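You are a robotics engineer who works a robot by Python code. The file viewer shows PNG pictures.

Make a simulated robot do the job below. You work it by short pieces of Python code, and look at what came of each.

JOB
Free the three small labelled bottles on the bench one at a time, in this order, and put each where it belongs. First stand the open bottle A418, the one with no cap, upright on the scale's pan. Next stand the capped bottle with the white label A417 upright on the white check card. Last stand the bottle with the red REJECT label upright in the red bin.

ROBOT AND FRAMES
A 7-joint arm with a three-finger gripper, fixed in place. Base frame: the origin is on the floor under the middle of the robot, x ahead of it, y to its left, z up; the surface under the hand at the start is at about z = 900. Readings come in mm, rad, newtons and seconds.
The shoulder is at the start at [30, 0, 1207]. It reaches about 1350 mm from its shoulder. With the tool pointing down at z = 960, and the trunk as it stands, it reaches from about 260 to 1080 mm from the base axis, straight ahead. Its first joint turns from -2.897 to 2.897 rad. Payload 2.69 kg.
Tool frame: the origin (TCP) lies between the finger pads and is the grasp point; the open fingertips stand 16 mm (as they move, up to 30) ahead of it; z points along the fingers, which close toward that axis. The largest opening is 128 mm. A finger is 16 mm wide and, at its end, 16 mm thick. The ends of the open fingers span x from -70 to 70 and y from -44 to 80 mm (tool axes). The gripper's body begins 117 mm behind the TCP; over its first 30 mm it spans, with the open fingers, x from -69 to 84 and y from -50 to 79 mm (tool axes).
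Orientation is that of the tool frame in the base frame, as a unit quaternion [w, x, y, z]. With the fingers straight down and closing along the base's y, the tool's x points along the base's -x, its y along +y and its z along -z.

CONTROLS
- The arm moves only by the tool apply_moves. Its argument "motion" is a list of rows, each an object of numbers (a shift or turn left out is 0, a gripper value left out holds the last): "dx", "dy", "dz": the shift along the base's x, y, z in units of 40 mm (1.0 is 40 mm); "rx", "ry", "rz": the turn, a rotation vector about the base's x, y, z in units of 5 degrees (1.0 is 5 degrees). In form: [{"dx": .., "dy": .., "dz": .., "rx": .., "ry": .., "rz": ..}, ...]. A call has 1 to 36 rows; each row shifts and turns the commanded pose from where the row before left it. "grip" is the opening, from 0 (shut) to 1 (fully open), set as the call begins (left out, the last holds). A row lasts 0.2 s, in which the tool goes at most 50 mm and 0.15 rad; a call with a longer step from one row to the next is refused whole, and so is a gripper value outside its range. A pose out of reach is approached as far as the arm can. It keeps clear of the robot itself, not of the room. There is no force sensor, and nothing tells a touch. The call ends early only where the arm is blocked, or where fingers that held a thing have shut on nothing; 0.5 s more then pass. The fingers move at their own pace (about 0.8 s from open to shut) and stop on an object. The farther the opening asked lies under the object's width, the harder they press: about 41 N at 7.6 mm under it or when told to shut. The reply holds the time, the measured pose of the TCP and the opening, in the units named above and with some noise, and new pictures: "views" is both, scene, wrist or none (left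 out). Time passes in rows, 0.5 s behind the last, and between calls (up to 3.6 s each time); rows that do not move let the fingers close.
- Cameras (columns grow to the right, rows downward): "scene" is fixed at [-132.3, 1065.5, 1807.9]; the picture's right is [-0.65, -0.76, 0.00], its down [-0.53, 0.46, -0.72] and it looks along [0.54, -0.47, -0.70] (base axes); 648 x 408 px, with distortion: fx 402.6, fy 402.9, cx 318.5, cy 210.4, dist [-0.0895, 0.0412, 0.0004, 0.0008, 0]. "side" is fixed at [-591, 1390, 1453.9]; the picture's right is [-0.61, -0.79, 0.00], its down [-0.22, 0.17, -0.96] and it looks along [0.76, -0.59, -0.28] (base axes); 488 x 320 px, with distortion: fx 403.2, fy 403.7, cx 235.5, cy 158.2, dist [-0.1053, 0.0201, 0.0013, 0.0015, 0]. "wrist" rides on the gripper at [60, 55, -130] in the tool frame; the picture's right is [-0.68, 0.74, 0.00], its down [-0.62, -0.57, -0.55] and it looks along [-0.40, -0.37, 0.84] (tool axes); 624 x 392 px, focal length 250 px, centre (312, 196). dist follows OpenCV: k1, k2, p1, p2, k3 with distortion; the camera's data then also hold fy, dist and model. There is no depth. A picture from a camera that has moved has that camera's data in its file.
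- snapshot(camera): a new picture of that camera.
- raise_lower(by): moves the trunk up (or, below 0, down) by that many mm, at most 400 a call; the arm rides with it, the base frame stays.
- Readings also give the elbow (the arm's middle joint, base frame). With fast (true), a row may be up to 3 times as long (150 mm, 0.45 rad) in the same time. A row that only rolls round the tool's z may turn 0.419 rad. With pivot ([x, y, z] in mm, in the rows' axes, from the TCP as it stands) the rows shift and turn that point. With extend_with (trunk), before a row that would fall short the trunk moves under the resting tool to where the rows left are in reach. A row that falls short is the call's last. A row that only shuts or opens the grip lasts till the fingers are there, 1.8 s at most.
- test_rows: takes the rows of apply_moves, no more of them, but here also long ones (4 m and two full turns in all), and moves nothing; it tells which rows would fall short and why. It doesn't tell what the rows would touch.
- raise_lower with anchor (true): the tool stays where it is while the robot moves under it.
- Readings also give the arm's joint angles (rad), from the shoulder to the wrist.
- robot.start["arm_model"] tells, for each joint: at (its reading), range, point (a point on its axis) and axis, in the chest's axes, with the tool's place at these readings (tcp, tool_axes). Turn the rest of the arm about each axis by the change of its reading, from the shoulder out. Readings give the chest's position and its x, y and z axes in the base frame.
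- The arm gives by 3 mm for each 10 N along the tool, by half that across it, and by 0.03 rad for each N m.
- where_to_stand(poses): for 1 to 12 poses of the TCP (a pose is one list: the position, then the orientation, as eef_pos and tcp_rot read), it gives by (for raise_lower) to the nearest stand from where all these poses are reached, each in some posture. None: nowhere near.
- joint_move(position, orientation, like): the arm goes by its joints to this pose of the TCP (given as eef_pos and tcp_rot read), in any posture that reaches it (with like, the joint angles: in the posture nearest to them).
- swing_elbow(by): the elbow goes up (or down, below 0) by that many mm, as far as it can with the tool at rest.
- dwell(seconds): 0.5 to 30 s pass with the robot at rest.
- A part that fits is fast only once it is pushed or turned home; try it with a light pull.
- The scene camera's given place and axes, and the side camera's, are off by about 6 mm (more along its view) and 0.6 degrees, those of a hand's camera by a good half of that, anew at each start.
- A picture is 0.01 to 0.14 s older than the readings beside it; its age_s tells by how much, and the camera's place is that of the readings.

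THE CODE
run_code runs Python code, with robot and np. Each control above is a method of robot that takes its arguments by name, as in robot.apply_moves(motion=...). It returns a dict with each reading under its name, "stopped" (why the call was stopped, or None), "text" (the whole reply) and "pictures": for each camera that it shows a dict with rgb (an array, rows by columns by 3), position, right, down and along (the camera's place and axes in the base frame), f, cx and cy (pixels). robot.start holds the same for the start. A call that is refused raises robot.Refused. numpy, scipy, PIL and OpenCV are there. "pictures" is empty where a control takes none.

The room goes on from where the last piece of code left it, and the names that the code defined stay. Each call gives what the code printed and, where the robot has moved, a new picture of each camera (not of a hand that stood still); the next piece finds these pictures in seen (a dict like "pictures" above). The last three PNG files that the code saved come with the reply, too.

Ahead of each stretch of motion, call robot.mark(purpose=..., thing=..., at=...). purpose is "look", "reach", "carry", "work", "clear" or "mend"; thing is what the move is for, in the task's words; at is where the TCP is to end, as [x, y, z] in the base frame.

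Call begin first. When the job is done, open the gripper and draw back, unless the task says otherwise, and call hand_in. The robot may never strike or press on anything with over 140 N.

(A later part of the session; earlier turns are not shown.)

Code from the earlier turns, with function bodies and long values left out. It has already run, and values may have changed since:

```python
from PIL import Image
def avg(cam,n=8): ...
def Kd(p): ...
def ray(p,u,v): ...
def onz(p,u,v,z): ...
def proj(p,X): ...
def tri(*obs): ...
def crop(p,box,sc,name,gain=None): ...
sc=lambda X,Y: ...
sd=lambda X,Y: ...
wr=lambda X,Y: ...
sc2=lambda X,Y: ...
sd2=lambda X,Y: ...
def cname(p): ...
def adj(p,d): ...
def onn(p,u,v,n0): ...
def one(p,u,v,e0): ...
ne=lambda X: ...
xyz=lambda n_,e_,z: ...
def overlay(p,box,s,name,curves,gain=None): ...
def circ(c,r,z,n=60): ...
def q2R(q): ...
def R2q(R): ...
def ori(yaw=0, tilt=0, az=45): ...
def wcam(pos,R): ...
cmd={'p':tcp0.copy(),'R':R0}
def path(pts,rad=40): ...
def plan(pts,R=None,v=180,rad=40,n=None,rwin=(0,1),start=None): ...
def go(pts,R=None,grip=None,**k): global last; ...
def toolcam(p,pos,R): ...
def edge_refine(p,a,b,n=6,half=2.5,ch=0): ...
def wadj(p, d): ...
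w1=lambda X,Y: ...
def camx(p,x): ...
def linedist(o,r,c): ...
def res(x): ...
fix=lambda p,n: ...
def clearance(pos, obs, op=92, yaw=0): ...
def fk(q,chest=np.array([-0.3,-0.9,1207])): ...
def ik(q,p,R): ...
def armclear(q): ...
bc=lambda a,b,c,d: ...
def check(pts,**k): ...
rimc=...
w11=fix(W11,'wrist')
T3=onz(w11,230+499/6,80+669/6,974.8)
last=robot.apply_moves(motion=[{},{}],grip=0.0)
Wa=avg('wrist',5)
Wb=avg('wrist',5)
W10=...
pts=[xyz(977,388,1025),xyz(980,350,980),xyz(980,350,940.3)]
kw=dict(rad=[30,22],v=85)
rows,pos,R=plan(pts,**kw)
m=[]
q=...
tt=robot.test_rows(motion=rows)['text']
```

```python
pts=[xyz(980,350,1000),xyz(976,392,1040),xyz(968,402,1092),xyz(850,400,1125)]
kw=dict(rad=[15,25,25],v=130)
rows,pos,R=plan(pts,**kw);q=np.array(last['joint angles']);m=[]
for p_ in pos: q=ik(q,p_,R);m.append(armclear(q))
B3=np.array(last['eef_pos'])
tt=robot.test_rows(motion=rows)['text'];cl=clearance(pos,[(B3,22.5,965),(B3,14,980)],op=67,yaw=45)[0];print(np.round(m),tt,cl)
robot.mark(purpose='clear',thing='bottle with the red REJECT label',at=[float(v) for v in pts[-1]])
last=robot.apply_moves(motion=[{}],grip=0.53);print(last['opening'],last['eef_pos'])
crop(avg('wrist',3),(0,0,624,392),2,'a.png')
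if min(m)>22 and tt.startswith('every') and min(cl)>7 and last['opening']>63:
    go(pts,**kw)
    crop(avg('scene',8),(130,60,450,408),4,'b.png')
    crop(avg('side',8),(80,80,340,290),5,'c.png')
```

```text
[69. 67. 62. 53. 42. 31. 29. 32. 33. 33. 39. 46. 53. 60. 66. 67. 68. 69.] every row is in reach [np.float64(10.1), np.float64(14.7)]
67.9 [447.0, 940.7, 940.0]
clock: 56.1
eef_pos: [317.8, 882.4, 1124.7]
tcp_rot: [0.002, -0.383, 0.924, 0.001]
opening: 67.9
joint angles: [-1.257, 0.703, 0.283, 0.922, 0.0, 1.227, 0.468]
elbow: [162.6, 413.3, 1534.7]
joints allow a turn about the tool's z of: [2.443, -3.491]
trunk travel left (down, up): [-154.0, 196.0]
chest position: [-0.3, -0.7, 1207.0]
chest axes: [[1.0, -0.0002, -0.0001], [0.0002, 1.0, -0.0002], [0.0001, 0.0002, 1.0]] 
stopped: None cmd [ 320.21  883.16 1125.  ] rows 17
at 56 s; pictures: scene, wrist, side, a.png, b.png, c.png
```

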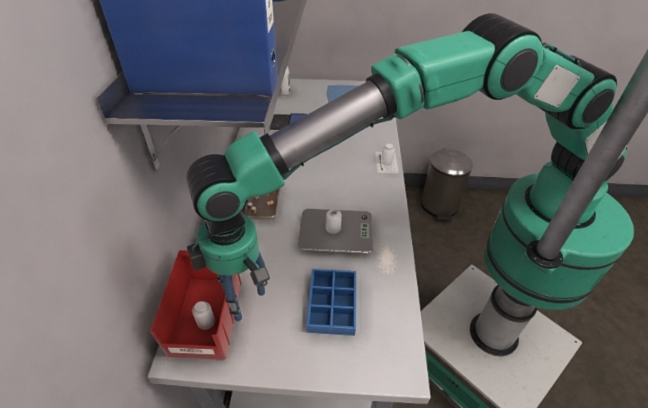

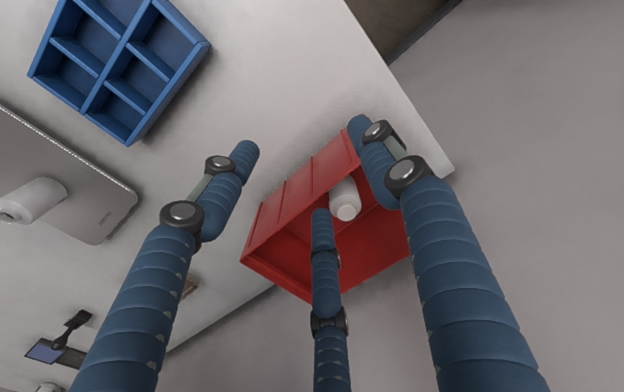

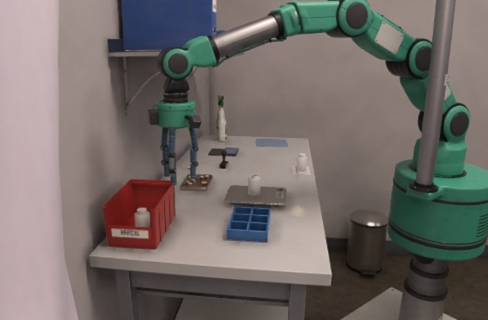

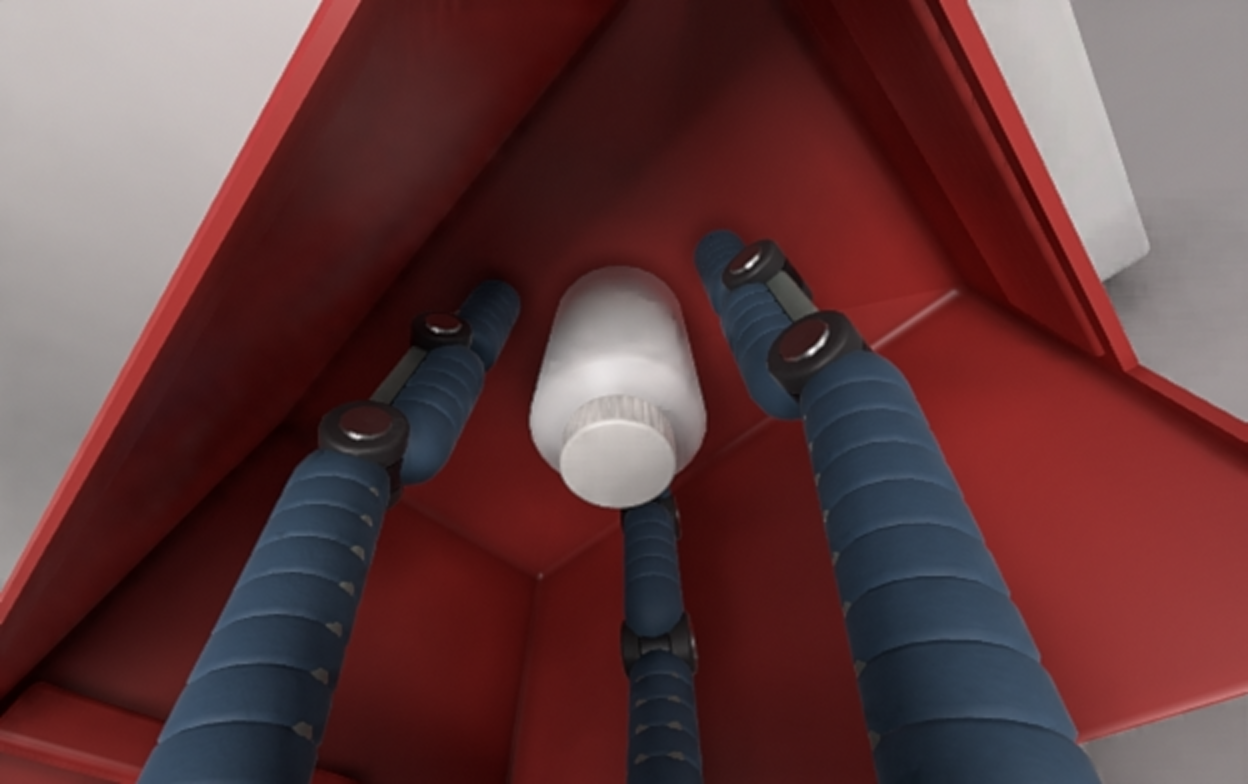

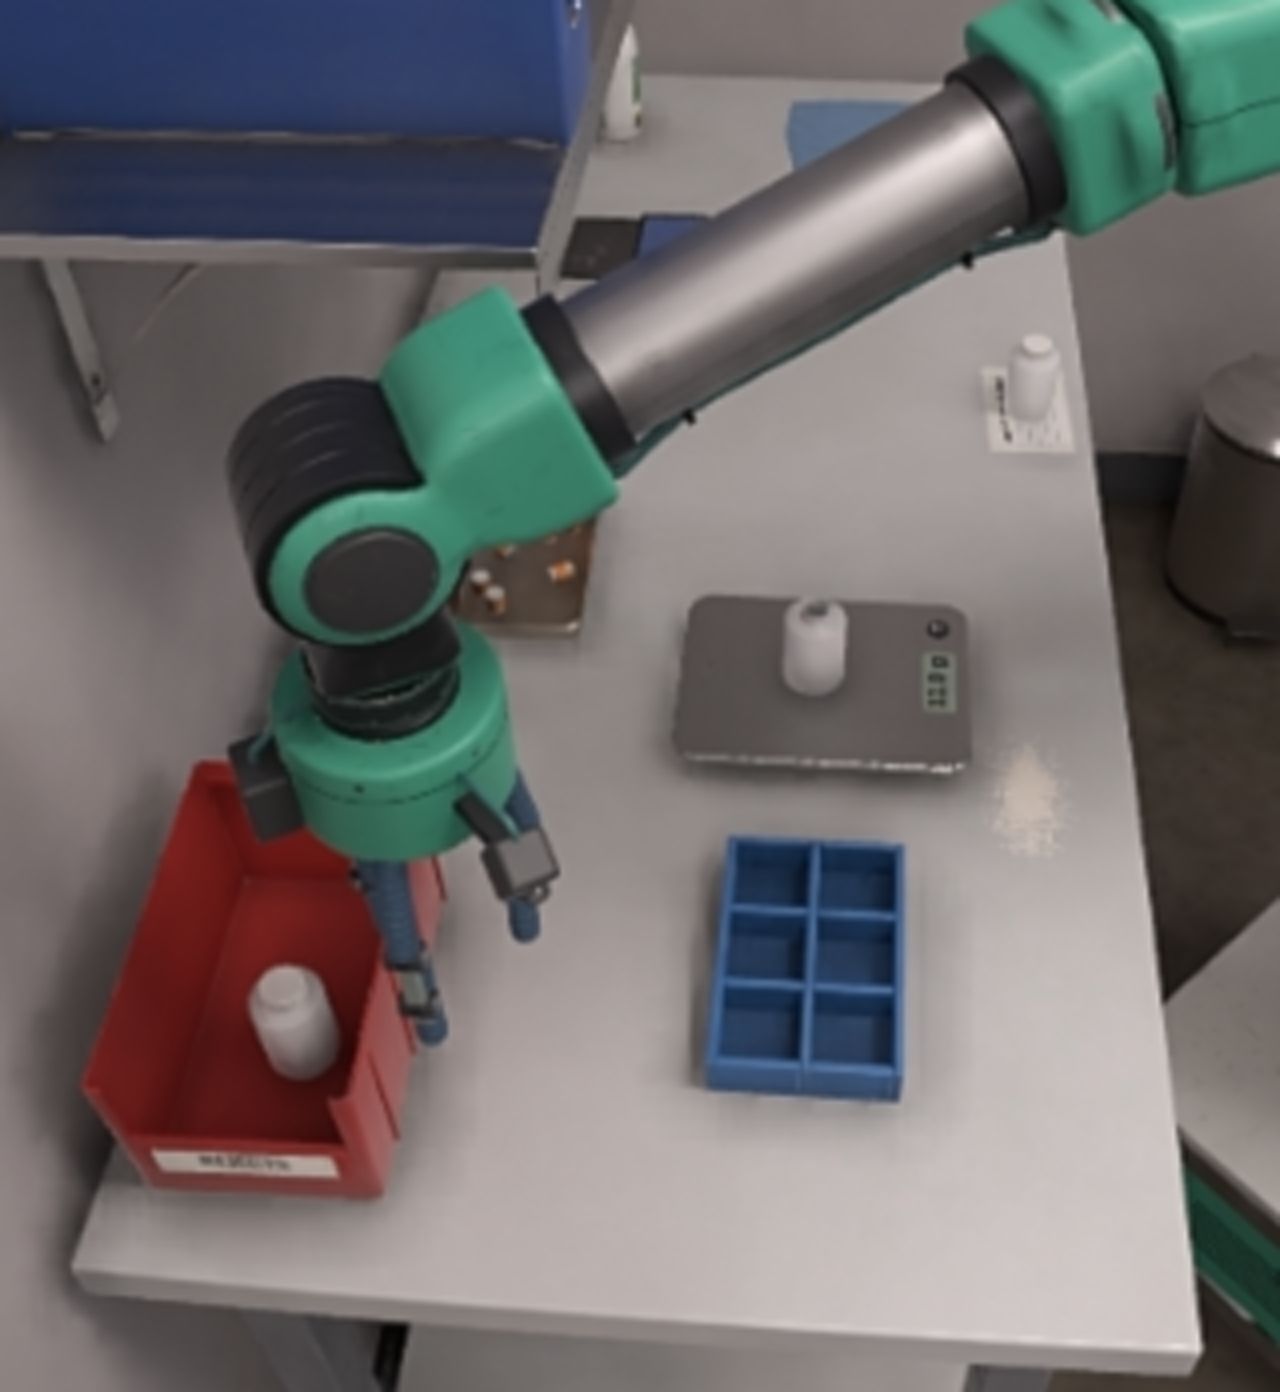

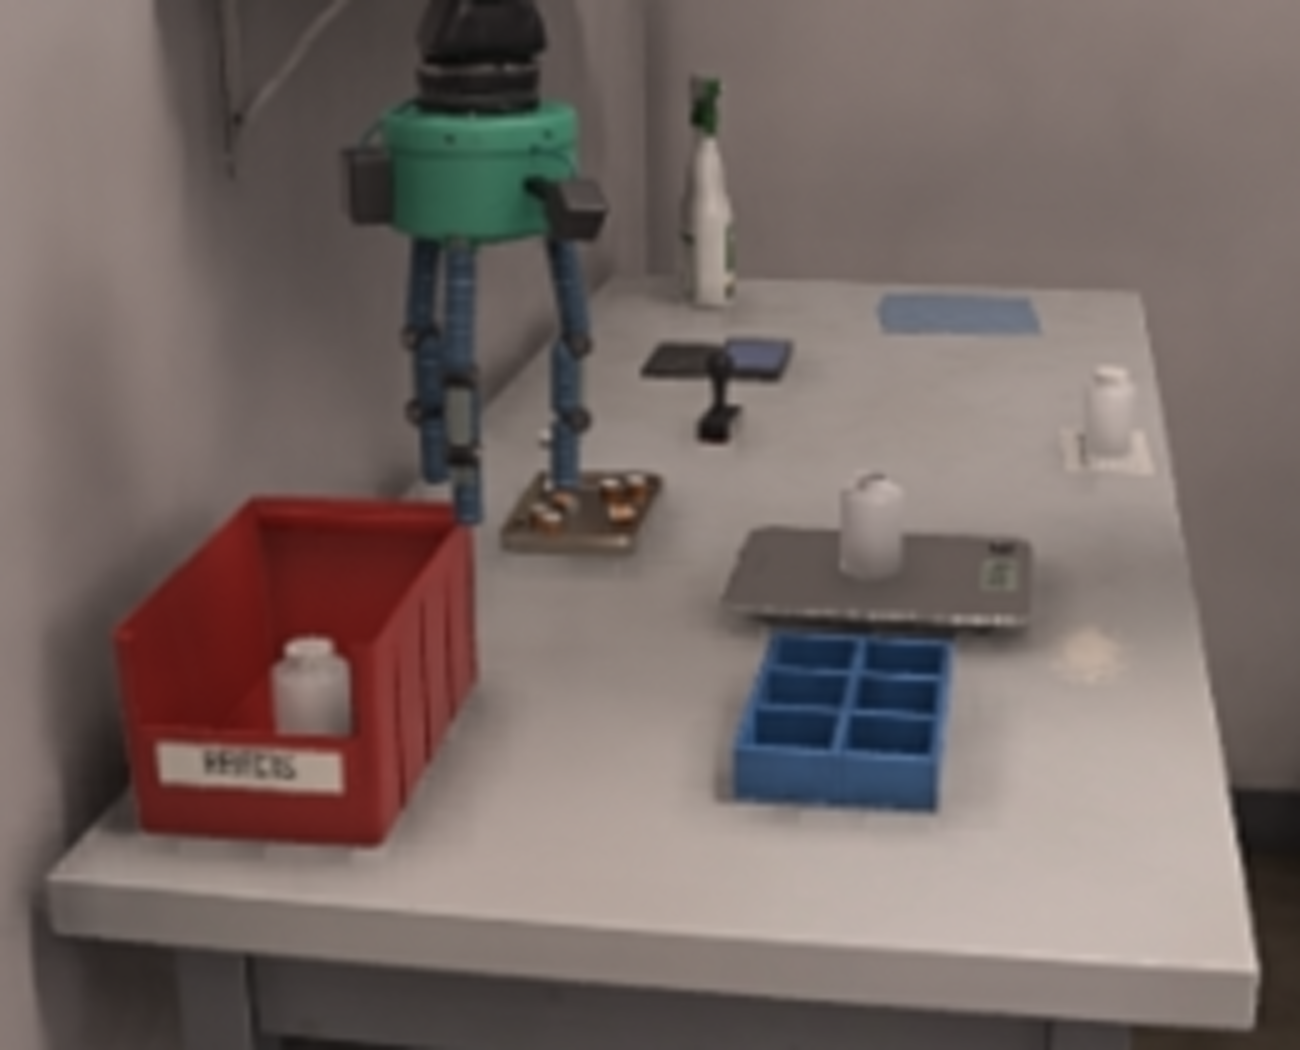

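Request:
hand_in()

```text
Handed in.
```

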